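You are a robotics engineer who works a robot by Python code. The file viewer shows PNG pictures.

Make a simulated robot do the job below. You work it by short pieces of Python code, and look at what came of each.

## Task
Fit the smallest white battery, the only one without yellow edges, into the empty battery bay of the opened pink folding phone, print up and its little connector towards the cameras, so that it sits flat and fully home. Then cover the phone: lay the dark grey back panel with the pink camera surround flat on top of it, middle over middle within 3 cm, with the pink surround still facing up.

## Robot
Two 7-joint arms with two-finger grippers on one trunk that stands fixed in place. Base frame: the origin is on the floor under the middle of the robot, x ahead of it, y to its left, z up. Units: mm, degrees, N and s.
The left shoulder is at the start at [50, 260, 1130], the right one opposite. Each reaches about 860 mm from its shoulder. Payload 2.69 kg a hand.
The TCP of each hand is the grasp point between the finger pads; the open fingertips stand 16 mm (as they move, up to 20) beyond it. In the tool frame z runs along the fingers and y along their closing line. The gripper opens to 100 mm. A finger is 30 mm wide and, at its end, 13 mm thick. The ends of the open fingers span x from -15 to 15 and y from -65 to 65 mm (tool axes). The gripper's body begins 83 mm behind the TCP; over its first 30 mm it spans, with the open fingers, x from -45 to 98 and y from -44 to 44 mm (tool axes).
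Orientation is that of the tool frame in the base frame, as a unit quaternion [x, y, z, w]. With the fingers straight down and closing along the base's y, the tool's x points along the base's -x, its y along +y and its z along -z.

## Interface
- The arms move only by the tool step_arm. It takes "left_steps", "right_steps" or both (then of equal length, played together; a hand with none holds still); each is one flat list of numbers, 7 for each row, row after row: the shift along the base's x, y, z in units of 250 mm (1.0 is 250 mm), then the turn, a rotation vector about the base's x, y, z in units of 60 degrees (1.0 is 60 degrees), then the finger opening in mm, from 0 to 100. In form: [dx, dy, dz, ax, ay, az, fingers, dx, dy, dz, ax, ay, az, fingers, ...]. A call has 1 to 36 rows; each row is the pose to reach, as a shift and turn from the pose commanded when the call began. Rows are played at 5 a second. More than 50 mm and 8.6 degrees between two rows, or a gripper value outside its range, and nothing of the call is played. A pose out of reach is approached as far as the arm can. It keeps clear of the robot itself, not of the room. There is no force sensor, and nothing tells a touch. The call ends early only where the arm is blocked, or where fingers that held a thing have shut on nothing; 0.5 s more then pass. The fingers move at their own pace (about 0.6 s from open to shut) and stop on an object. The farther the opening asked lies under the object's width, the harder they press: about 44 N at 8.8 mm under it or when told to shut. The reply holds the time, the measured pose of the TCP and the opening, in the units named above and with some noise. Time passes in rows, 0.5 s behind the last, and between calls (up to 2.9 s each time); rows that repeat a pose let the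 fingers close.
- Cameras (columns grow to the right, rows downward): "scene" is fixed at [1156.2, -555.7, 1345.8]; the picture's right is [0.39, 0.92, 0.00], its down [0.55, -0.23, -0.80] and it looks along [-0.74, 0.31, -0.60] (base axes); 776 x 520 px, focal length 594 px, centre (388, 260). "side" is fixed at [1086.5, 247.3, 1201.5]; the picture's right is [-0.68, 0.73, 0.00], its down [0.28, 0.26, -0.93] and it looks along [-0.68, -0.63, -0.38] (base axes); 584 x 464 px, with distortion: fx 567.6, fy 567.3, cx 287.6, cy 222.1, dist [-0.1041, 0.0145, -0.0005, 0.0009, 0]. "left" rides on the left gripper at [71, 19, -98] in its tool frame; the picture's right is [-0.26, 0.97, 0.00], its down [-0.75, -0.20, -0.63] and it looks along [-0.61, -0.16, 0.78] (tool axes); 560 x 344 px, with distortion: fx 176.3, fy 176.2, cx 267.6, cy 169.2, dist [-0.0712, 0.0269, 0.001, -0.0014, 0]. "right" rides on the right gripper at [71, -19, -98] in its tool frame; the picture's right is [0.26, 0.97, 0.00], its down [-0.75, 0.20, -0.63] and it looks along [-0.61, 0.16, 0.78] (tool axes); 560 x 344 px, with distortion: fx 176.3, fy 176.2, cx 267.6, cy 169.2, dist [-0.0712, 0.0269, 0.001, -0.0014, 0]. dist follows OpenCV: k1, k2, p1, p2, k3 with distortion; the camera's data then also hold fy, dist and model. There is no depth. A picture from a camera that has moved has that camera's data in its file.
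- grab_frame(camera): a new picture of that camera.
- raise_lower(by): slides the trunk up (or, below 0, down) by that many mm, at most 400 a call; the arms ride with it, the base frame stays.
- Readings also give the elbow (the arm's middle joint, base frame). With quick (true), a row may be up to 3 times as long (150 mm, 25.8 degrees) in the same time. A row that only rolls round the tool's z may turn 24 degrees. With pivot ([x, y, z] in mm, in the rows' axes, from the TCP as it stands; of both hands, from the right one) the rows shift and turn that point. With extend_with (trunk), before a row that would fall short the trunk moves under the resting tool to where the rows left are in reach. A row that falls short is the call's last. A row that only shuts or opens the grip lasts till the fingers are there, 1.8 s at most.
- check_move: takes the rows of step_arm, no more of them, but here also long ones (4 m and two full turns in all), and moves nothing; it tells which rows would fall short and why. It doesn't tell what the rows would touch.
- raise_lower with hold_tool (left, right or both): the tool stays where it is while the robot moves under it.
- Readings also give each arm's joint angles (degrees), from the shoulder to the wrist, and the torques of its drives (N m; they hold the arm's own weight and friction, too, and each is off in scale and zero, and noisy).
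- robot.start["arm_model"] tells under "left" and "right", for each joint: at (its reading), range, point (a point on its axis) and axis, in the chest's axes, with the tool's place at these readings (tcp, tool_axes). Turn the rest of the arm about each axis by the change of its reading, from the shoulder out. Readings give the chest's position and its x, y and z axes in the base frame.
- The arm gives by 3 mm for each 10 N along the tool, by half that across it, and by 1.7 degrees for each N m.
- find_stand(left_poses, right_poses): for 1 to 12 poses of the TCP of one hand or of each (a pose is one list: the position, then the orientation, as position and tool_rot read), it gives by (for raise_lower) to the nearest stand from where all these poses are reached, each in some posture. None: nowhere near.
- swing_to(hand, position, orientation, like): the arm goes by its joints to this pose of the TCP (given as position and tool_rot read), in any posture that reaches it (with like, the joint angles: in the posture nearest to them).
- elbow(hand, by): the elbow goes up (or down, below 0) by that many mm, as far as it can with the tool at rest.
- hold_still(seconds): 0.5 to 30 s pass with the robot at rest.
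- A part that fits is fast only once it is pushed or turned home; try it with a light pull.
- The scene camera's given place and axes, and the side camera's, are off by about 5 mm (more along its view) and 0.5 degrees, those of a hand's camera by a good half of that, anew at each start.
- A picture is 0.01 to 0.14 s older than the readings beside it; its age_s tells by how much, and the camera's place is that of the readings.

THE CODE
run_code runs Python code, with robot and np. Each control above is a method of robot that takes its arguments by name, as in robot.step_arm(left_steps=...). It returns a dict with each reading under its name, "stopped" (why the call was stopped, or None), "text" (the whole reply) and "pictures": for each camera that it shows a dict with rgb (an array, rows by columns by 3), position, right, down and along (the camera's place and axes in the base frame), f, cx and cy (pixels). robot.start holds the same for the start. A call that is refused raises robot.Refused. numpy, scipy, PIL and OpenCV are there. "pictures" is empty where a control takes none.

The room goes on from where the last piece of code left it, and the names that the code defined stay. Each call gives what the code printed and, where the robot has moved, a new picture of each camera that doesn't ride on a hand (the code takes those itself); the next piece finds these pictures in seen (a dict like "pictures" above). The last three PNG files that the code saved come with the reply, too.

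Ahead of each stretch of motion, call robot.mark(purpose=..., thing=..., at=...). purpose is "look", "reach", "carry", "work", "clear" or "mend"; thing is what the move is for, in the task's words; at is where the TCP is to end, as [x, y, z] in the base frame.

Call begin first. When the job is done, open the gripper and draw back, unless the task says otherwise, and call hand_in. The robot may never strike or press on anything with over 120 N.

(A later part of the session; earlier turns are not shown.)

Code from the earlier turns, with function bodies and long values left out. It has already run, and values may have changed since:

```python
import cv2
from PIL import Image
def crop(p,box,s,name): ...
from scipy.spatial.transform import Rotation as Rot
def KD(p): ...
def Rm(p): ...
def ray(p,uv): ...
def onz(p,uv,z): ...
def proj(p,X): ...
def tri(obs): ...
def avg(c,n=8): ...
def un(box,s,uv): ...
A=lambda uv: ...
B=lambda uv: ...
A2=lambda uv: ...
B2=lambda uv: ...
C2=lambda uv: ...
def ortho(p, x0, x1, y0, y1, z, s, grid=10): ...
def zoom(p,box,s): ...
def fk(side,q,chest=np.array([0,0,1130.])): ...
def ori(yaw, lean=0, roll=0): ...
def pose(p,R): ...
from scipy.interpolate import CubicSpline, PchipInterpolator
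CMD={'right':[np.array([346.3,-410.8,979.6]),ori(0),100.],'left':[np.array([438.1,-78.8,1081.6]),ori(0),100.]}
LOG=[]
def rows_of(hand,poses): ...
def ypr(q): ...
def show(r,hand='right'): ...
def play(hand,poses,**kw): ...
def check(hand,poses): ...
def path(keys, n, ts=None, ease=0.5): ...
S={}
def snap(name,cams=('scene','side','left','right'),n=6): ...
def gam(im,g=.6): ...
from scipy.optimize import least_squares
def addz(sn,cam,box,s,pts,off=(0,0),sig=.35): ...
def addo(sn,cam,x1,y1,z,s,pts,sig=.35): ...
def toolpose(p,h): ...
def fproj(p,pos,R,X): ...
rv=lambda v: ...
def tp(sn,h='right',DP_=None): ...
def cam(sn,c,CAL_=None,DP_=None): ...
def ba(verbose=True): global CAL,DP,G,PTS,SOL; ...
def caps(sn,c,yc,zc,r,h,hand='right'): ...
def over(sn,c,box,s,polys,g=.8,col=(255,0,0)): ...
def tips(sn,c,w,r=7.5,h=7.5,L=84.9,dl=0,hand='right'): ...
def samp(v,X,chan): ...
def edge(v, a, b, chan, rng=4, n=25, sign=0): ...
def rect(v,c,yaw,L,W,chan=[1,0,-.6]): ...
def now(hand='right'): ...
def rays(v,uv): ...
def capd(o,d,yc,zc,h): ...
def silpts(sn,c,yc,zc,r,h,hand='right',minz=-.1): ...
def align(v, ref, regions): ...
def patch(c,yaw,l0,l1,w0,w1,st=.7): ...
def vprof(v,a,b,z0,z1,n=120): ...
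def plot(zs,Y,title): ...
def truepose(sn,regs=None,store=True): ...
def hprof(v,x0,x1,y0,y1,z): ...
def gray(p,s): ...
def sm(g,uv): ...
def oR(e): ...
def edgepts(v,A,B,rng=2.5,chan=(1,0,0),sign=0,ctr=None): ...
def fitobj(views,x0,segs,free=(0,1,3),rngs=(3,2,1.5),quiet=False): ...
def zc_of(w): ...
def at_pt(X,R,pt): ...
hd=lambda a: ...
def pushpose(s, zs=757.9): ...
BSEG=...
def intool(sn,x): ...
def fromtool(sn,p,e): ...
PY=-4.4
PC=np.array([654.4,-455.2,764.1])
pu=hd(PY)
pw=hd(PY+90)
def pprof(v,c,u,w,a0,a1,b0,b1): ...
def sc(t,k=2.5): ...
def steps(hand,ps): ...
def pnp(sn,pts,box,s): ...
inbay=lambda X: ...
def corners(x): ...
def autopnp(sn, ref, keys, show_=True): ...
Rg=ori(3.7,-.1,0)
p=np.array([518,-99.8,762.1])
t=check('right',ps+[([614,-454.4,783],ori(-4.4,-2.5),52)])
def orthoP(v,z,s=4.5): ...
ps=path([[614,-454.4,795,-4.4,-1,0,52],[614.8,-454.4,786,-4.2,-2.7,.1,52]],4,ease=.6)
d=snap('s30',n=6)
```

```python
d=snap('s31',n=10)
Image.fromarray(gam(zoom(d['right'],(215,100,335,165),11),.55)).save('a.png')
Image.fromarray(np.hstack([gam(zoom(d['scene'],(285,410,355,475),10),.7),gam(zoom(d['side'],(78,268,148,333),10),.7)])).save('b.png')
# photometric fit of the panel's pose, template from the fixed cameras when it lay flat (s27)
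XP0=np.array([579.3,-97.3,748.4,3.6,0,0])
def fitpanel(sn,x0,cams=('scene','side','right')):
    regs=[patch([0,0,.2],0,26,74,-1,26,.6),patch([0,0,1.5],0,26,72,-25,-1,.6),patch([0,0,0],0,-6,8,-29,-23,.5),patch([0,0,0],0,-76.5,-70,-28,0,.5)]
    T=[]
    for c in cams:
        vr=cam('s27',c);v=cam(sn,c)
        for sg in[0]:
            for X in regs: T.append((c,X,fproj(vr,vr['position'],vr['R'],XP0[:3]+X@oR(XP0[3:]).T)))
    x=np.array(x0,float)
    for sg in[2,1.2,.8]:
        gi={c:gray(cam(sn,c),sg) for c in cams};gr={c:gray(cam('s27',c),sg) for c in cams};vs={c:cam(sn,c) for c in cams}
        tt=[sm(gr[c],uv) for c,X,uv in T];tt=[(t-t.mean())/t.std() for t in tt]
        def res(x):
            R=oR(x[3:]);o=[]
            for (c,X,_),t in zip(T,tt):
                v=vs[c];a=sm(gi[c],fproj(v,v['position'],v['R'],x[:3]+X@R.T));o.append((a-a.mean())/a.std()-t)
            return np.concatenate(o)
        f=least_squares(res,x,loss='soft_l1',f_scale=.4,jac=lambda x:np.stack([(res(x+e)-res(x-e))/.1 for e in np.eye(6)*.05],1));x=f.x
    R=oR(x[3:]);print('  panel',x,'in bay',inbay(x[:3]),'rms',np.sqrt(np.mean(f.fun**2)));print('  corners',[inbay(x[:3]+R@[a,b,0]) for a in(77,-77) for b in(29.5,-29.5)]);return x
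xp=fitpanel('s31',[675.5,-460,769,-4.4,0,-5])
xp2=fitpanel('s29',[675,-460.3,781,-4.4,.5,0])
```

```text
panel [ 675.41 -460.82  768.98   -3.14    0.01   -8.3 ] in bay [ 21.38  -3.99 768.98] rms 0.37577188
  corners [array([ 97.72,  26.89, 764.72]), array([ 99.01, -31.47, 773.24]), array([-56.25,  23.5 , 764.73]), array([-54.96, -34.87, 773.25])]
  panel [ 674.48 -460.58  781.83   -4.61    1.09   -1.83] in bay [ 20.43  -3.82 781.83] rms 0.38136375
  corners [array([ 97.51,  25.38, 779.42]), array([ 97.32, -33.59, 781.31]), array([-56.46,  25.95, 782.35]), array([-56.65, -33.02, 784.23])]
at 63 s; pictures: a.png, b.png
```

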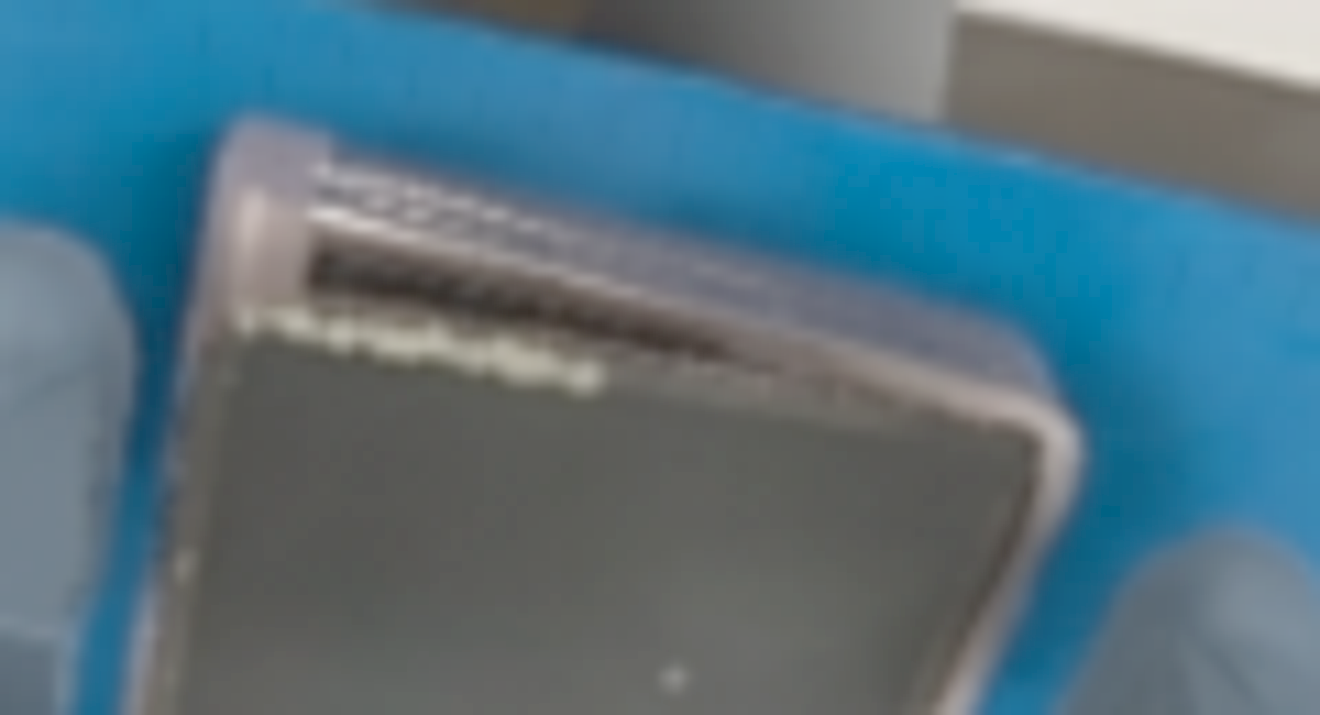

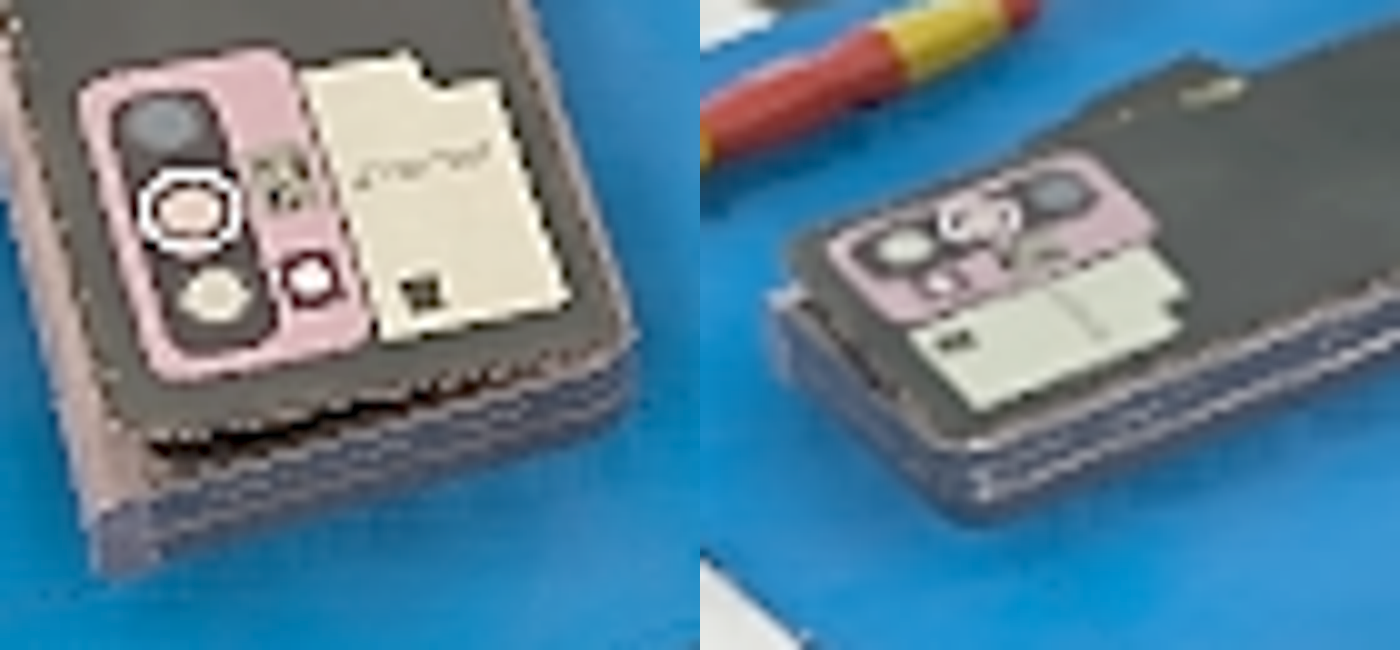

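```python
r=robot.hold_still(seconds=0.6); show(r)
d=snap('s32',n=8)
xp=fitpanel('s32',xp)
Image.fromarray(gam(zoom(d['right'],(160,90,380,270),5),.7)).save('a.png')
Image.fromarray(np.hstack([zoom(d['scene'],(260,320,370,480),5),zoom(d['side'],(75,225,215,325),8)])).save('c.png')
```

```text
t 63.4 stopped None pos [615.4, -455.7, 785.6] ypr [-4.13 -2.51  0.32] w 72.1
  q [79.6, 41.6, -66.8, 49.5, 73.5, -99.7, 9.5] tau [16.79, 1.34, 5.42, 1.96, 0.03, -0.05, -0.01] elbow [303.9, -466.5, 957.4] chest [-0.1, -0.2, 996.6]
  panel [ 675.42 -460.8   768.98   -3.14   -0.01   -8.35] in bay [ 21.39  -3.97 768.98] rms 0.37654644
  corners [array([ 97.73,  26.9 , 764.72]), array([ 99.01, -31.46, 773.28]), array([-56.23,  23.52, 764.68]), array([-54.95, -34.84, 773.25])]
at 63 s; pictures: scene, side, a.png, c.png
```

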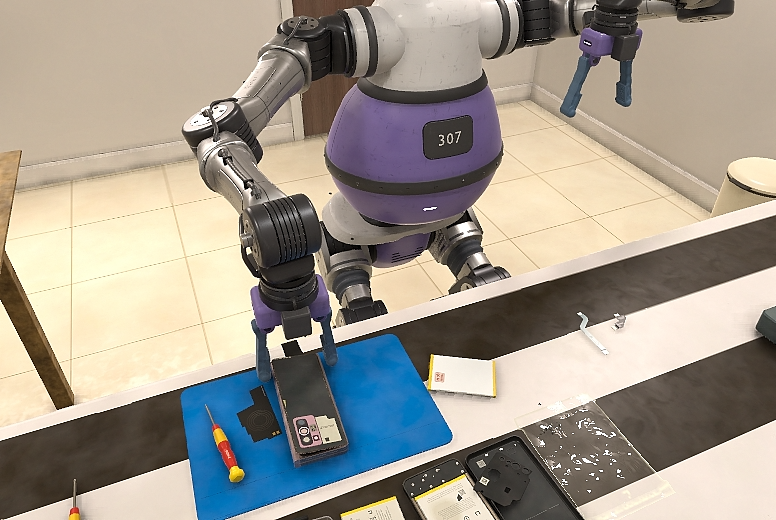

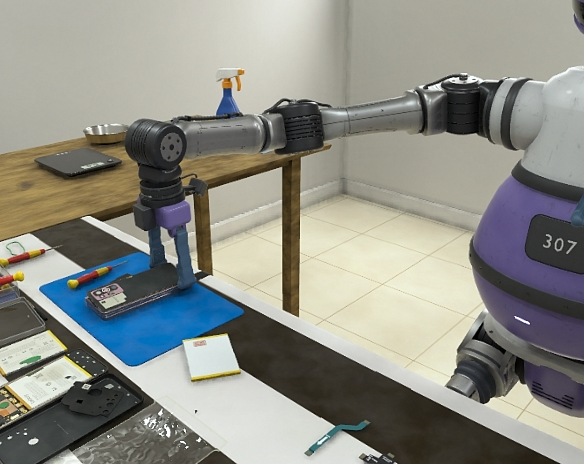

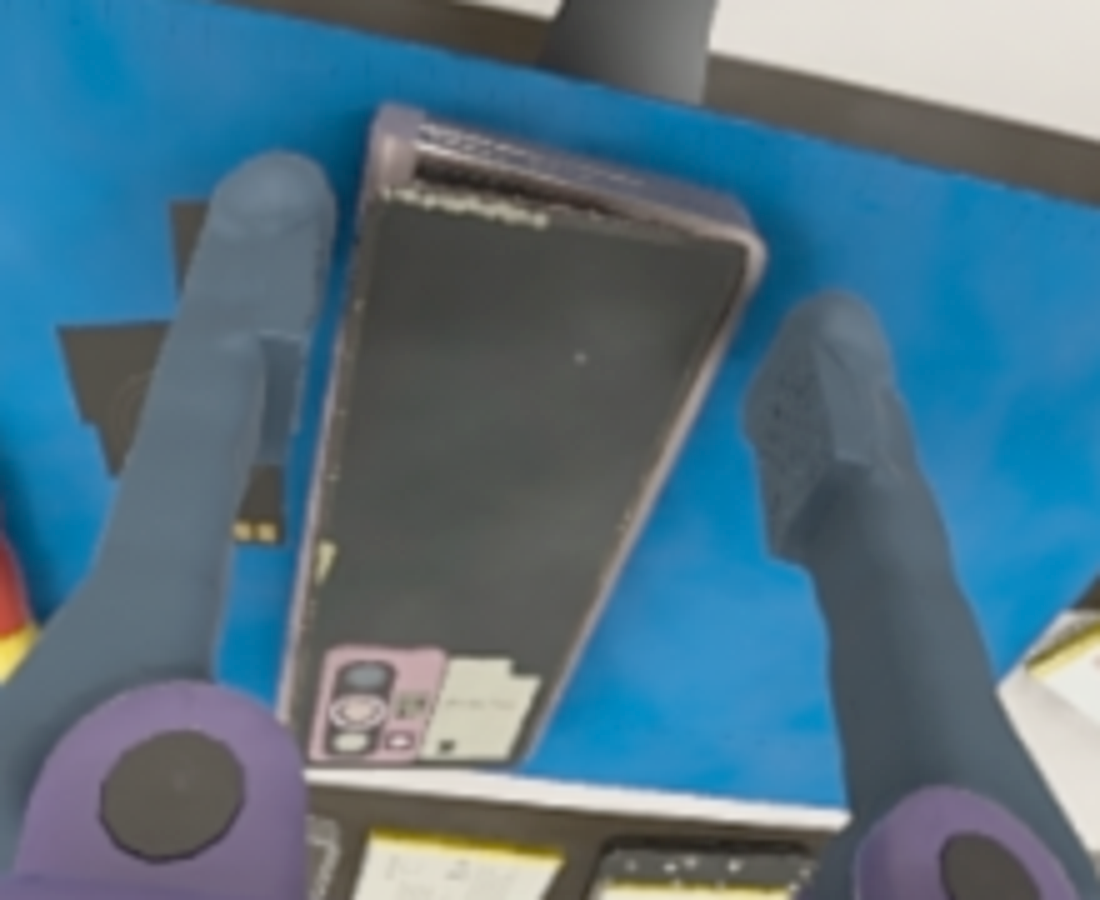

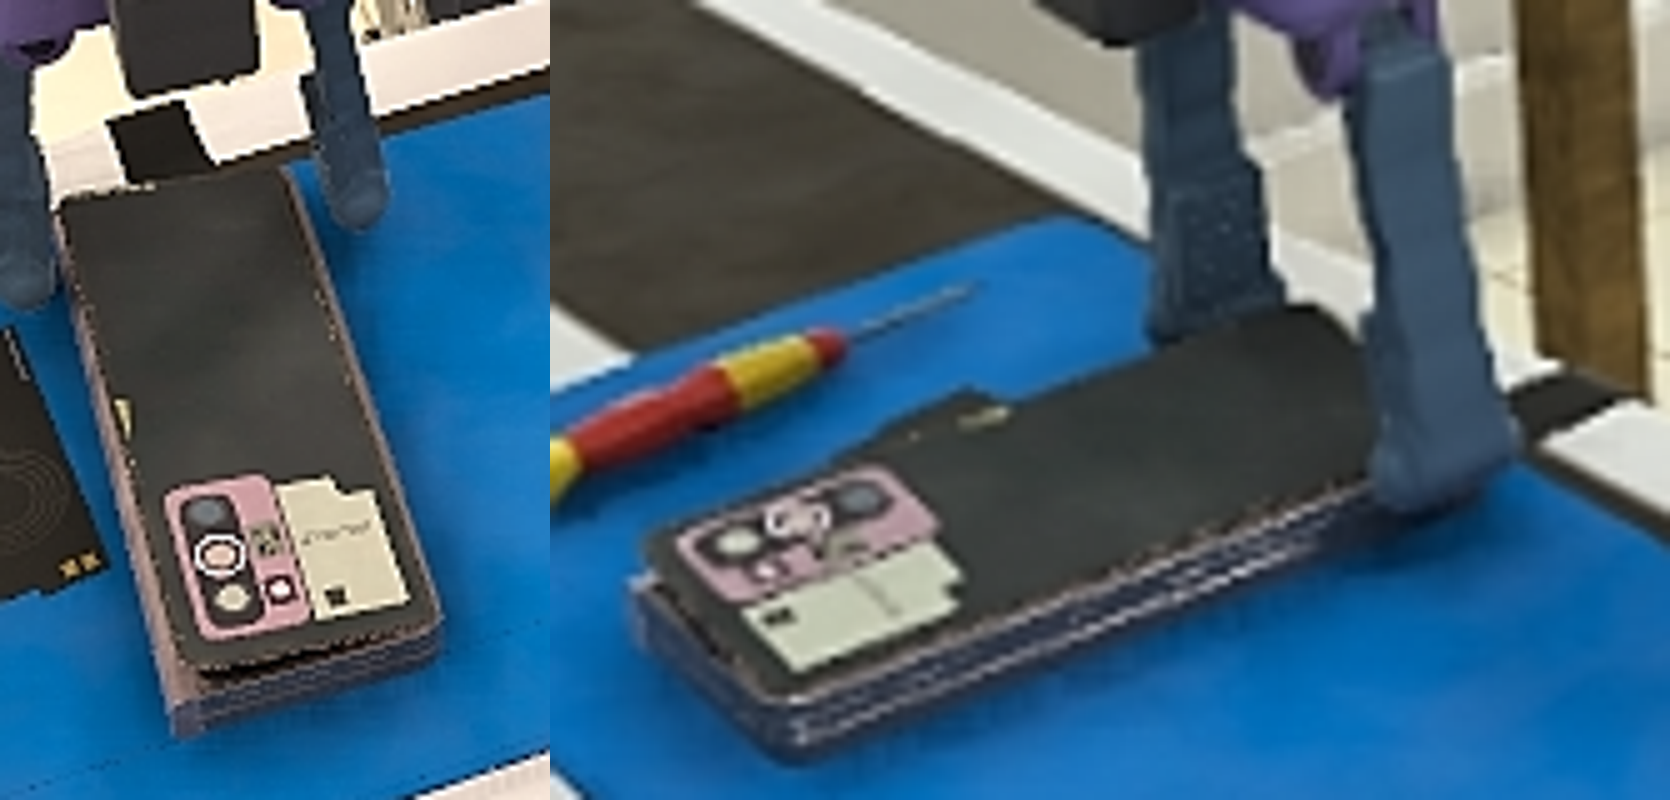

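```python
pc=PC+21*pu-3.2*pw; Rv=ori(PY,3)
robot.mark(purpose='mend',thing='dark grey back panel',at=[float(pc[0]),float(pc[1]),788])
pc=pc+7*pu
c0=CMD['right'][0]
ps=[(c0+[1,0,6],ori(PY,-2.3),72),(c0+[6,-.4,14],ori(PY,-1.5),72),(c0+[24,-1.8,19],ori(PY,0),30),(c0+[48,-3.6,19],ori(PY,2),30),([pc[0]-4,pc[1]+.3,801],Rv,30),([pc[0],pc[1],796.5],Rv,30),([pc[0],pc[1],794],Rv,30),([pc[0],pc[1],792],Rv,30)]
t=check('right',ps+[([pc[0],pc[1],785],Rv,30)]);print(t,steps('right',ps))
if 'every row' in t:
    play('right',ps); now(); d=snap('s33',n=8); d['r']=LOG[-1]
    xp=fitpanel('s33',xp+[0,0,-.7,0,0,1.5],('scene','side'))
    Image.fromarray(gam(zoom(d['right'],(170,20,390,240),4.5),.7)).save('a.png')
    Image.fromarray(np.hstack([zoom(d['scene'],(260,320,370,480),5),zoom(d['side'],(75,225,215,325),8)])).save('c.png')
```

```text
every row is in reach (np.float64(24.067405344157894), np.float64(2.0000000000000004))
t 65.0 stopped None pos [681.1, -461.0, 799.0] ypr [-4.12  3.1   0.12] w 29.6
  q [90.3, 19.0, -67.3, 2.5, 67.8, -88.2, -12.5] tau [19.23, -0.63, 0.27, 2.87, -0.08, 0.13, -0.02] elbow [366.2, -349.8, 1001.9] chest [-0.1, -0.1, 996.0]
  cmd [ 682.07 -460.54  792.  ] [-4.4  3.   0. ]
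  true [ 680.56 -460.31  798.46] [-4.23  3.03  0.1 ]
  panel [ 676.   -461.02  769.41   -3.1    -0.1    -8.52] in bay [ 21.98  -4.14 769.41] rms 0.49031445
  corners [array([ 98.31,  26.77, 765.17]), array([ 99.62, -31.57, 773.91]), array([-55.65,  23.28, 764.9 ]), array([-54.34, -35.05, 773.64])]
at 65 s; pictures: scene, side, a.png, c.png
```

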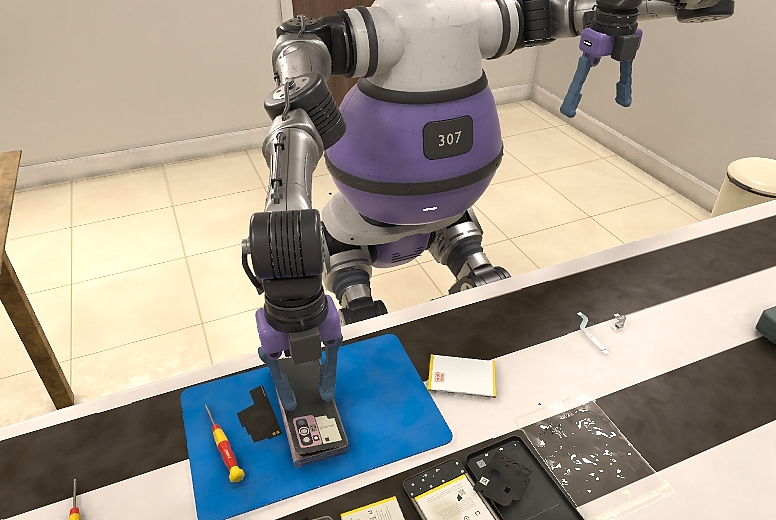

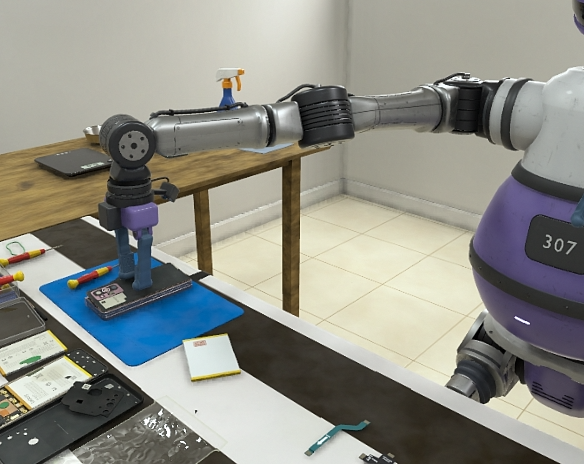

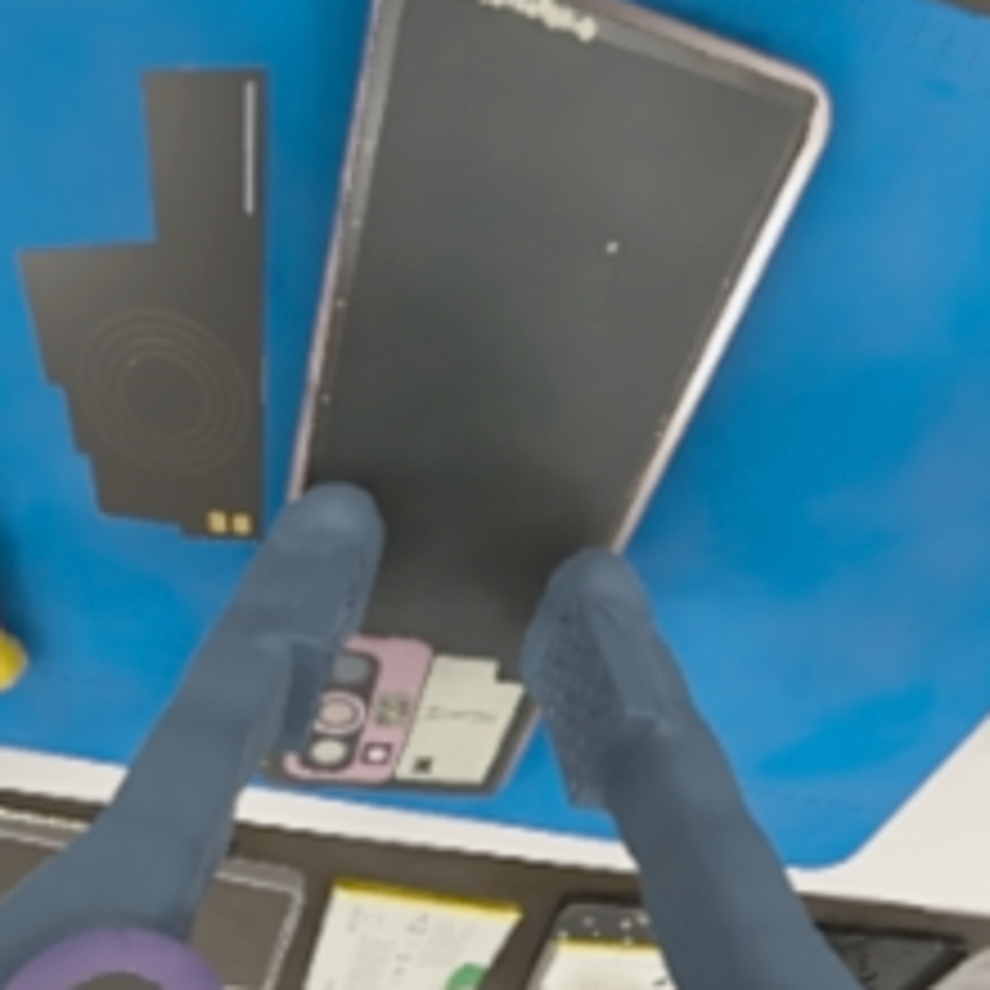

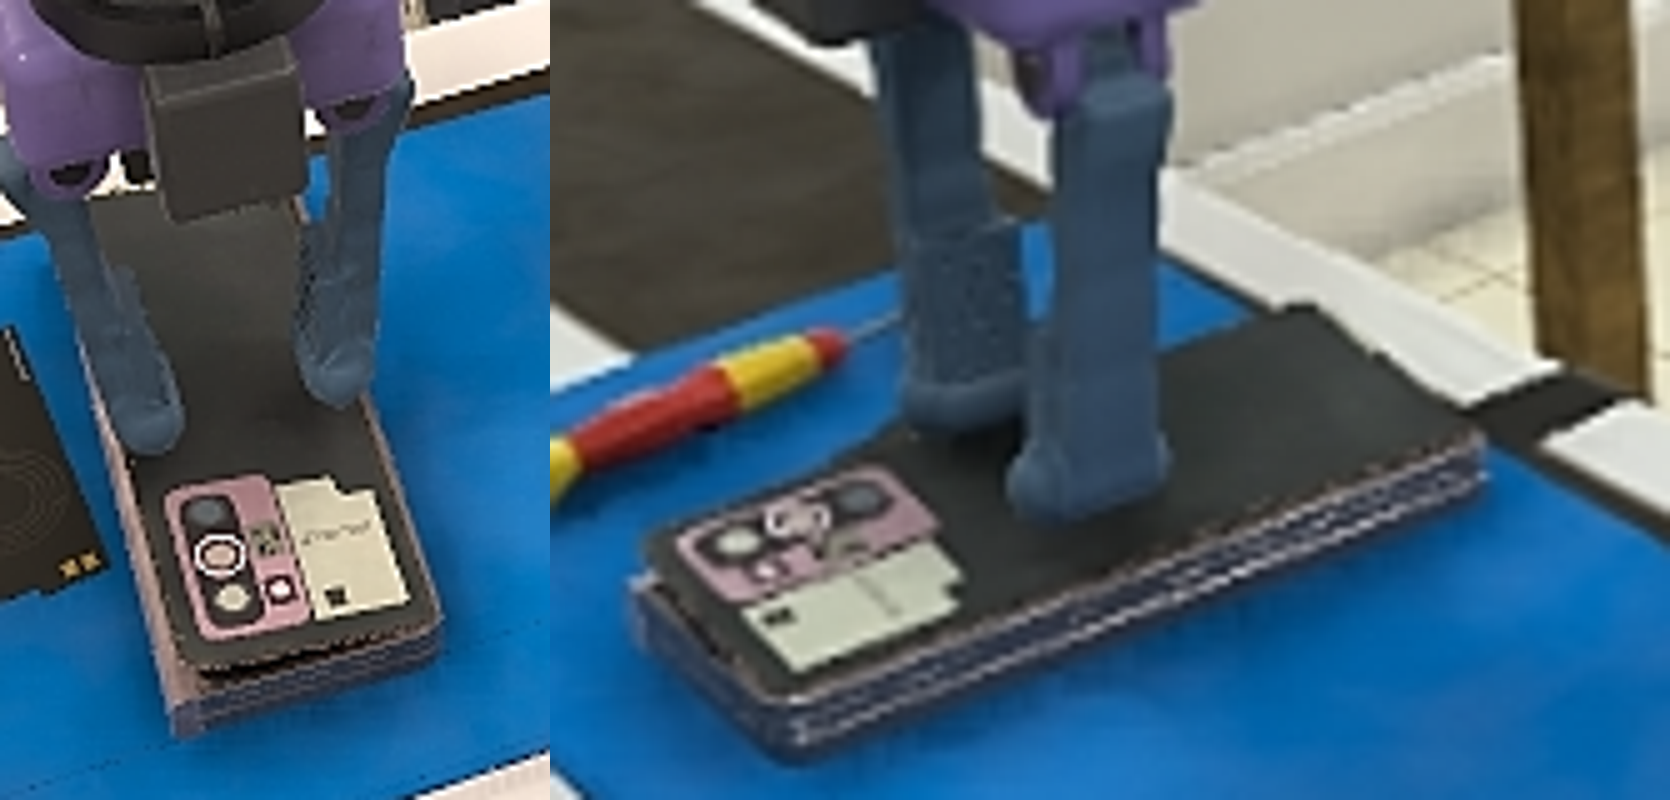

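```python
print(LOG[-1]['text']); now()
```

```text
time_s: 65.0
left_position: [414.7, 139.7, 966.3]
left_tool_rot: [0.0, 1.0, 0.0, 0.0]
left_width: 99.9
left_joint angles: [108.9, 35.0, -81.6, 106.1, -69.2, 103.6, -105.2]
left_joint torques: [14.11, -0.09, 7.34, -1.5, -0.3, -0.08, 0.22]
left_elbow: [314.1, 435.7, 1088.0]
right_position: [681.1, -461.0, 799.0]
right_tool_rot: [0.036, 0.999, -0.002, 0.027]
right_width: 29.6
right_joint angles: [90.3, 19.0, -67.3, 2.5, 67.8, -88.2, -12.5]
right_joint torques: [19.23, -0.63, 0.27, 2.87, -0.08, 0.13, -0.02]
right_elbow: [366.2, -349.8, 1001.9]
right hand out of reach, approached as far as the arm can: row 6 (row 6: joint 4 at its end (1 is at the shoulder); short by 3.0 mm and 0.0 degrees)
right joints allow a turn about the tool's z of: [180.0, -160.0]
trunk travel left (down, up): [-53.0, 269.0]
chest position: [-0.1, -0.1, 996.0]
chest axes: [[1.0, 0.0, 0.0], [0.0, 1.0, -0.0002], [0.0, 0.0002, 1.0]]
  true [ 680.56 -460.31  798.46] [-4.23  3.03  0.1 ]
at 65 s; pictures: none, as the robot has not moved
```

```python
CMD['right']=[np.array([680.5,-460,799.]),ori(PY,3),30]
Rv=ori(PY,4)
play('right',[([675,-459.7,798.7],ori(PY,3.5),30),([668,-459.3,798],Rv,30)]); t1,e1=now()
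```

```text
t 65.9 stopped None pos [667.0, -461.3, 796.3] ypr [-4.24  4.02  0.2 ] w 29.6
  q [83.7, 33.1, -66.3, 32.5, 69.7, -92.3, 1.5] tau [18.24, 0.95, 3.89, 2.18, 0.03, 0.07, -0.05] elbow [336.0, -428.4, 972.7] chest [-0.7, 0.4, 996.3]
  cmd [ 668.  -459.3  798. ] [-4.4  4.  -0. ]
  true [ 667.7  -460.52  796.3 ] [-4.31  3.97  0.15]
at 66 s; pictures: scene, side
```

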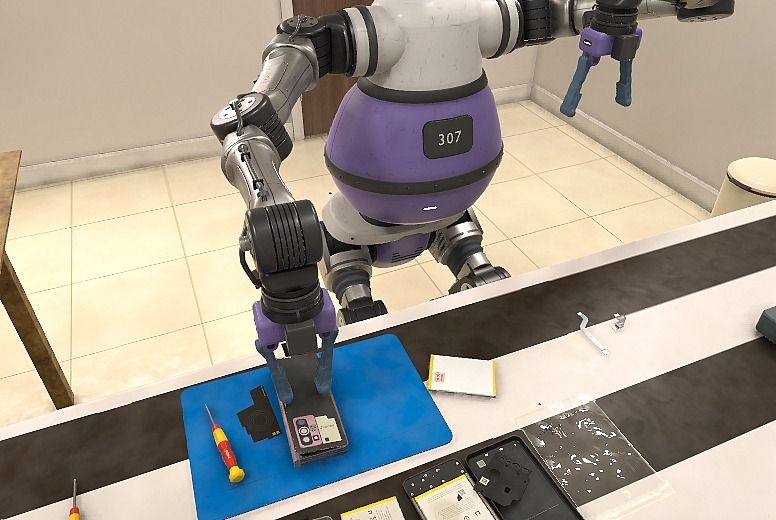

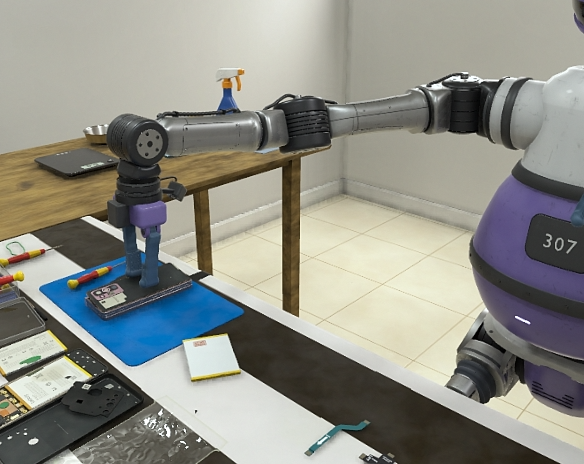

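```python
CMD['right'][0]=np.array([667.3,-459.9,796.8])
play('right',[([667.3,-459.4,794.5],Rv,30),([667.3,-459.2,792],Rv,30)]); now(); d=snap('s34',n=8); d['r']=LOG[-1]
xp=fitpanel('s34',xp+[0,0,-.7,0,0,1.5],('scene','side'))
Image.fromarray(gam(zoom(d['right'],(170,20,390,240),4.5),.7)).save('a.png')
Image.fromarray(np.hstack([zoom(d['scene'],(260,320,370,480),5),zoom(d['side'],(75,225,215,325),8)])).save('c.png')
```

```text
t 66.6 stopped None pos [668.1, -458.8, 791.8] ypr [-4.12  4.02  0.08] w 29.6
  q [83.3, 33.0, -66.2, 32.4, 69.7, -91.9, 1.5] tau [17.85, 1.22, 4.04, 2.78, -0.03, 0.1, 0.06] elbow [336.8, -424.5, 971.5] chest [-0.9, 0.3, 996.4]
  cmd [ 667.3 -459.2  792. ] [-4.4  4.  -0. ]
  true [ 667.91 -461.03  792.6 ] [-4.31  3.98  0.21]
  panel [ 675.68 -460.92  769.52   -3.13   -2.74   -1.97] in bay [ 21.66  -4.07 769.52] rms 0.45139167
  corners [array([ 97.95,  27.11, 772.18]), array([ 99.16, -31.84, 774.21]), array([-55.84,  23.7 , 764.82]), array([-54.63, -35.25, 766.85])]
at 67 s; pictures: scene, side, a.png, c.png
```

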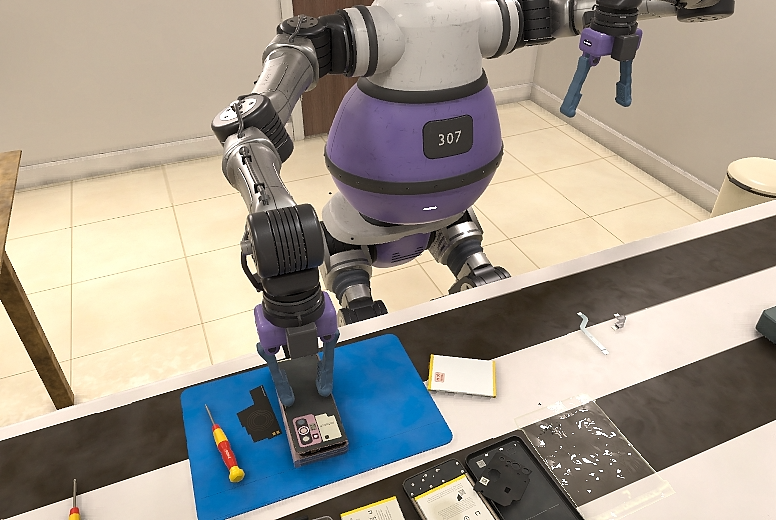

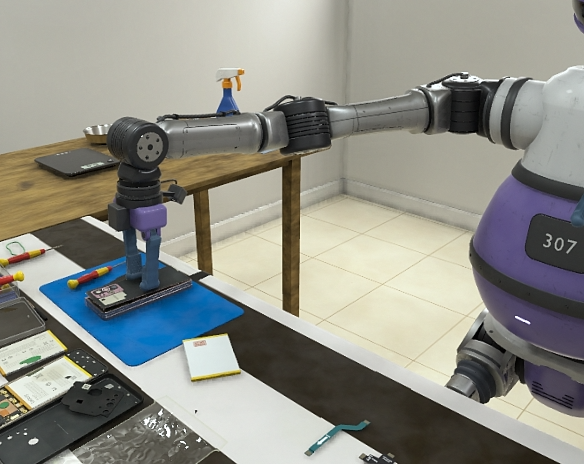

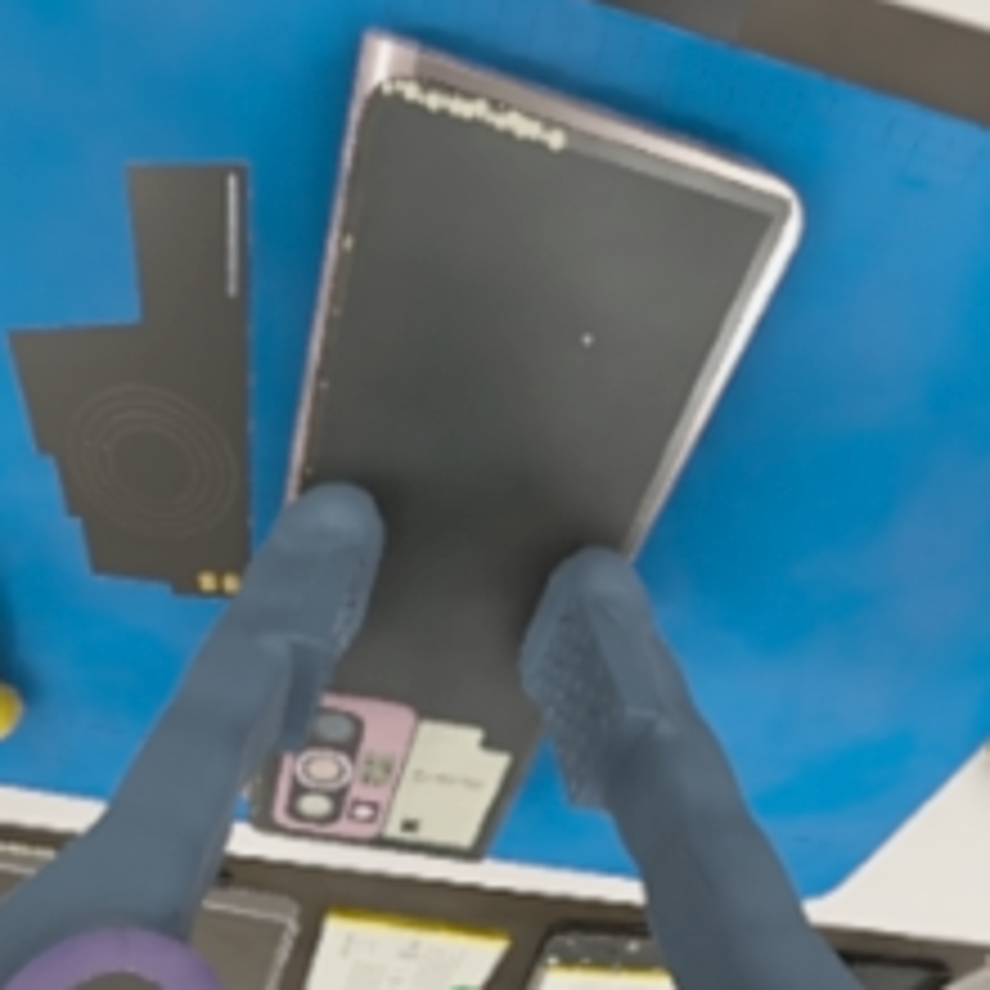

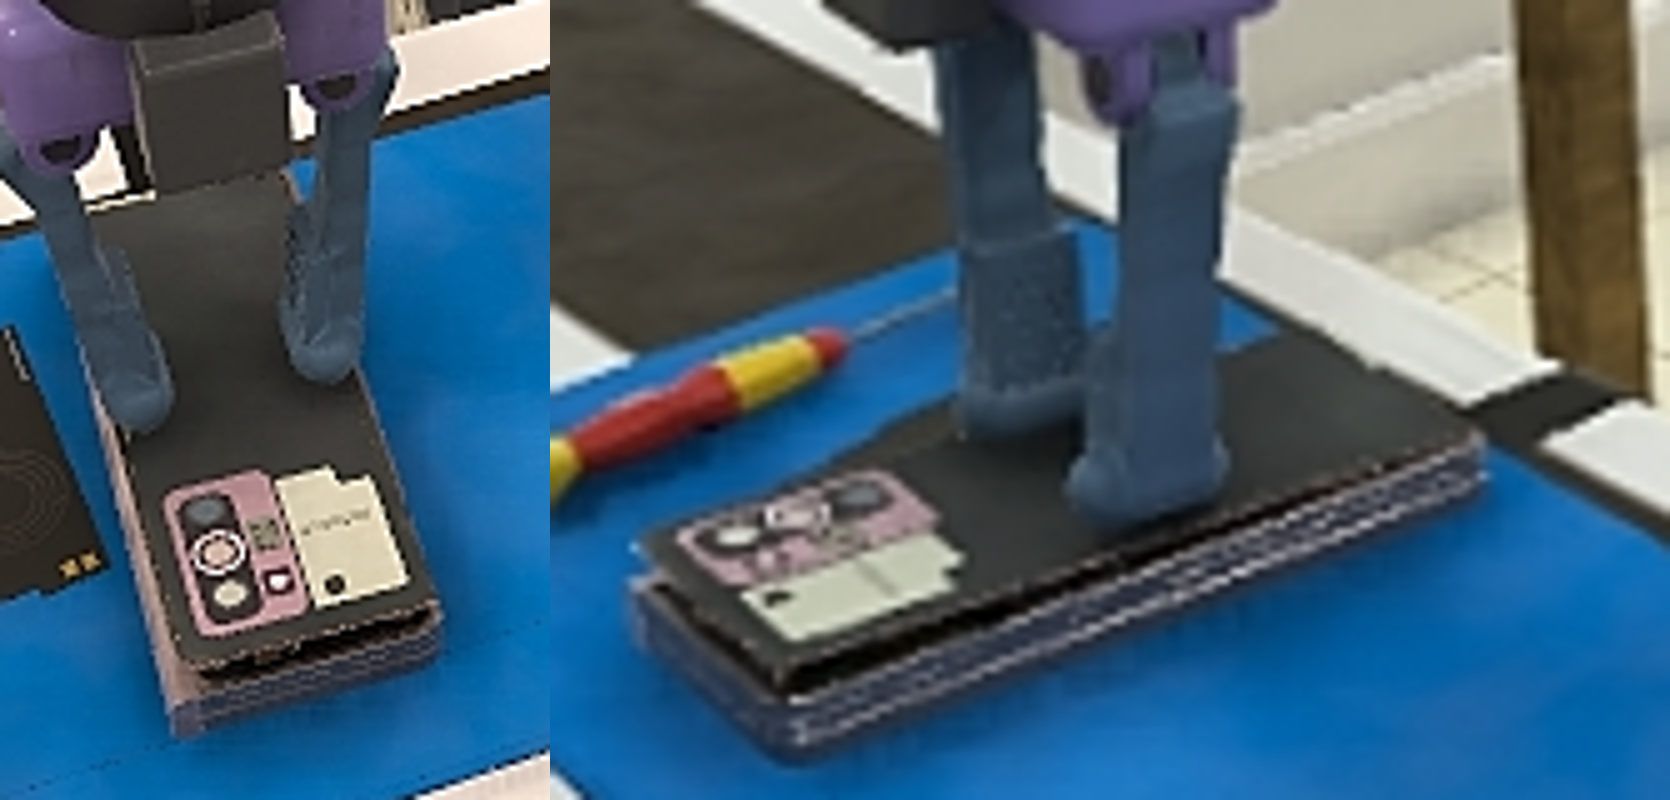

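```python
T0=PC+39*pu-15*pw
def around(sn,c,h,s):
    v=cam(sn,c);u_=fproj(v,v['position'],v['R'],T0+[0,0,2])[0].round().astype(int)
    return gam(zoom(S[sn][c],(u_[0]-h,u_[1]-h,u_[0]+h,u_[1]+h),s),.5)
Image.fromarray(np.vstack([np.hstack([around(sn,'right',24,10),around(s2_,'scene',15,16),around(s2_,'side',15,16)]) for sn,s2_ in[('s18','s18'),('s21','s28')]])).save('a.png')
```

```text
at 67 s; pictures: a.png
```

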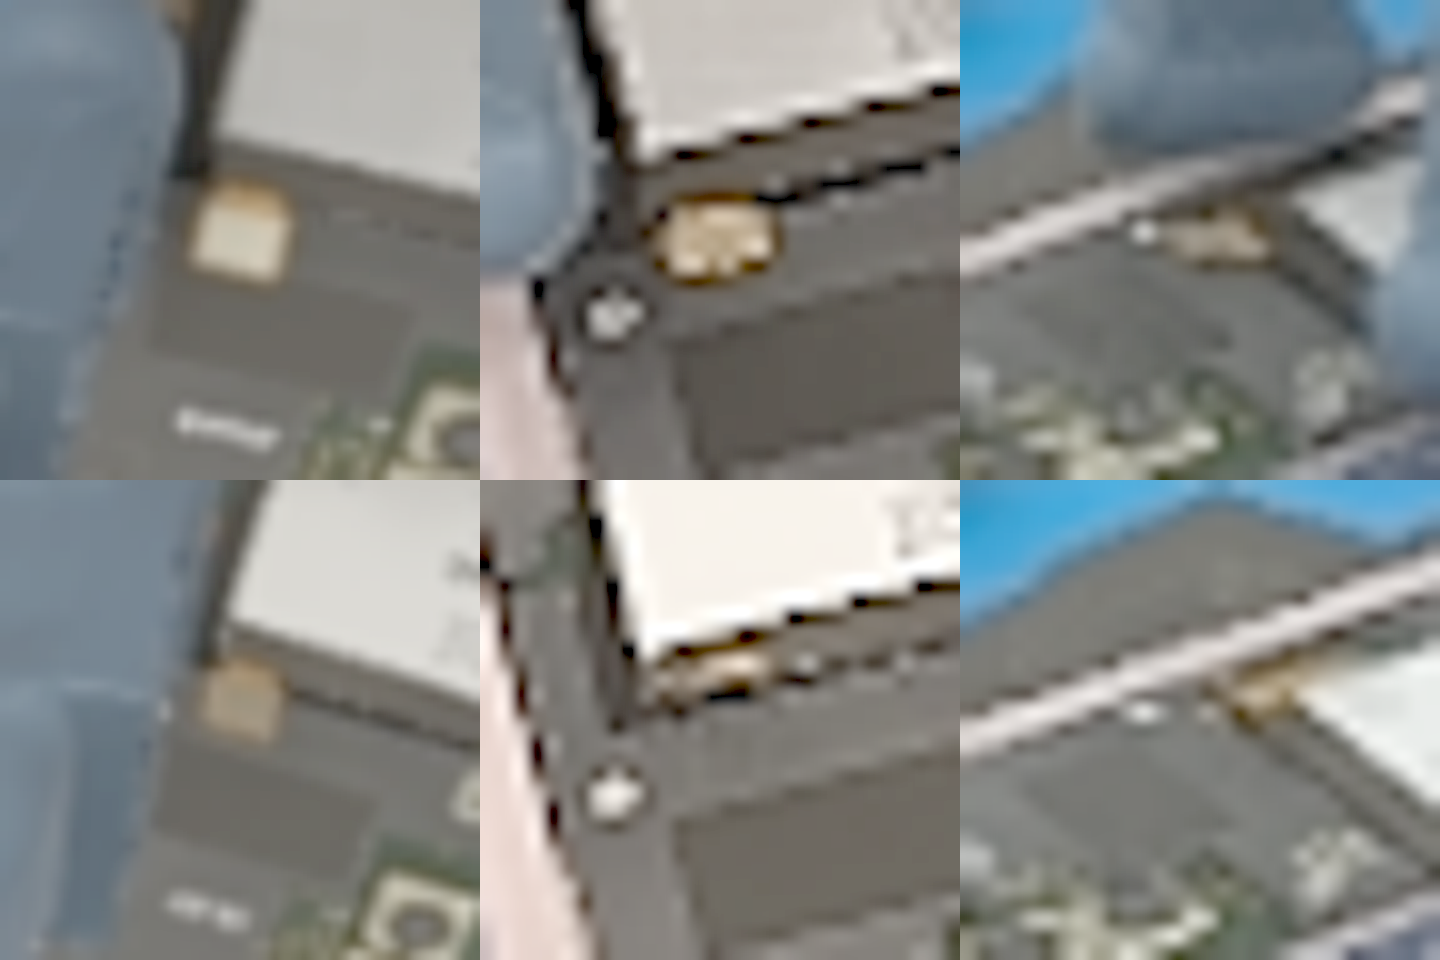

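```python
def sp(a,b,z,yaw,lean,roll,w):
    R=ori(yaw,lean,0);R=Rot.from_rotvec(-pu*np.radians(roll))*R  # roll>0: hinge side higher
    X=PC+a*pu+b*pw;X[2]=z;return (at_pt(X,R,[8,0,zc_of(13)]),R,w)
s0=inbay(CMD['right'][0]+CMD['right'][1].apply([8,0,zc_of(13)]));print(s0)
K=np.array([[*s0,PY,4,0],[s0[0]+5,s0[1],788,PY,6.5,0],[62,-6,794,PY+.5,20,2],[106,-7.5,789,PY+1,31.5,4],[110,-7.5,774.6,PY+1,33,4]])
f=PchipInterpolator([0,.16,.48,.78,1],K);tt=np.arange(1,12)/11
ps=[sp(*k,30 if i<1 else 13) for i,k in enumerate(f(tt-.25*np.sin(2*np.pi*tt)/(2*np.pi)))]
print([inbay(ps[-1][0]+ps[-1][1].apply([8,s*14.5,zc_of(13)])) for s in(1,-1)])
print('wrist',[round(float(np.linalg.norm(p+r.apply([0,0,-205])-[50,-260,996])),1) for p,r,w in ps])
t=check('right',ps+[sp(93,-7.5,774.6,PY+1,33,4,13)]);print(t,steps('right',ps))
robot.mark(purpose='mend',thing='dark grey back panel',at=[float(v) for v in sp(93,-7.5,774.6,PY+1,33,4,13)[0]])
if 'every row' in t:
    r=play('right',ps); now(); d=snap('s35',n=8); d['r']=LOG[-1]; print('out of reach' in r['text'])
    xp=fitpanel('s35',[676,-461,769.4,-3.1,-.1,-8.5],('scene','side'))
    t_,R_=tp('s35');print([inbay(t_+R_@[8,s*14.5,zc_of(13)]) for s in(1,-1)])
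    Image.fromarray(gam(zoom(d['right'],(150,0,410,220),4),.7)).save('a.png')
    Image.fromarray(np.hstack([zoom(d['scene'],(260,320,370,480),5),zoom(d['side'],(60,225,200,325),8)])).save('c.png')
```

```text
[  6.08  -3.   778.71]
[array([109.75,   6.96, 773.59]), array([110.25, -21.96, 775.61])]
wrist [633.0, 630.9, 628.9, 628.9, 630.0, 630.8, 632.6, 633.6, 633.3, 633.2, 633.4]
every row is in reach (np.float64(19.760318163829925), np.float64(5.344931583129433))
t 69.1 stopped None pos [762.4, -470.3, 790.3] ypr [-0.93 32.59  4.98] w 13.0
  q [78.7, 32.5, -62.5, 33.7, 61.8, -60.9, 1.7] tau [18.79, 2.11, 4.37, 3.17, -0.11, 0.65, 0.03] elbow [332.8, -423.7, 948.6] chest [-0.8, 0.2, 996.4]
  cmd [ 763.34 -470.06  789.62] [-0.81 32.84  4.76]
  true [ 764.62 -470.91  789.13] [-0.93 32.68  5.06]
False
  panel [ 675.15 -461.01  769.35   -2.87    0.17   -8.28] in bay [ 21.14  -4.2  769.35] rms 0.72558516
  corners [array([ 97.32,  27.03, 764.88]), array([ 98.9 , -31.33, 773.37]), array([-56.63,  22.93, 765.33]), array([-55.05, -35.43, 773.83])]
[array([111.11,   6.14, 773.03]), array([111.48, -22.78, 775.18])]
at 69 s; pictures: scene, side, a.png, c.png
```

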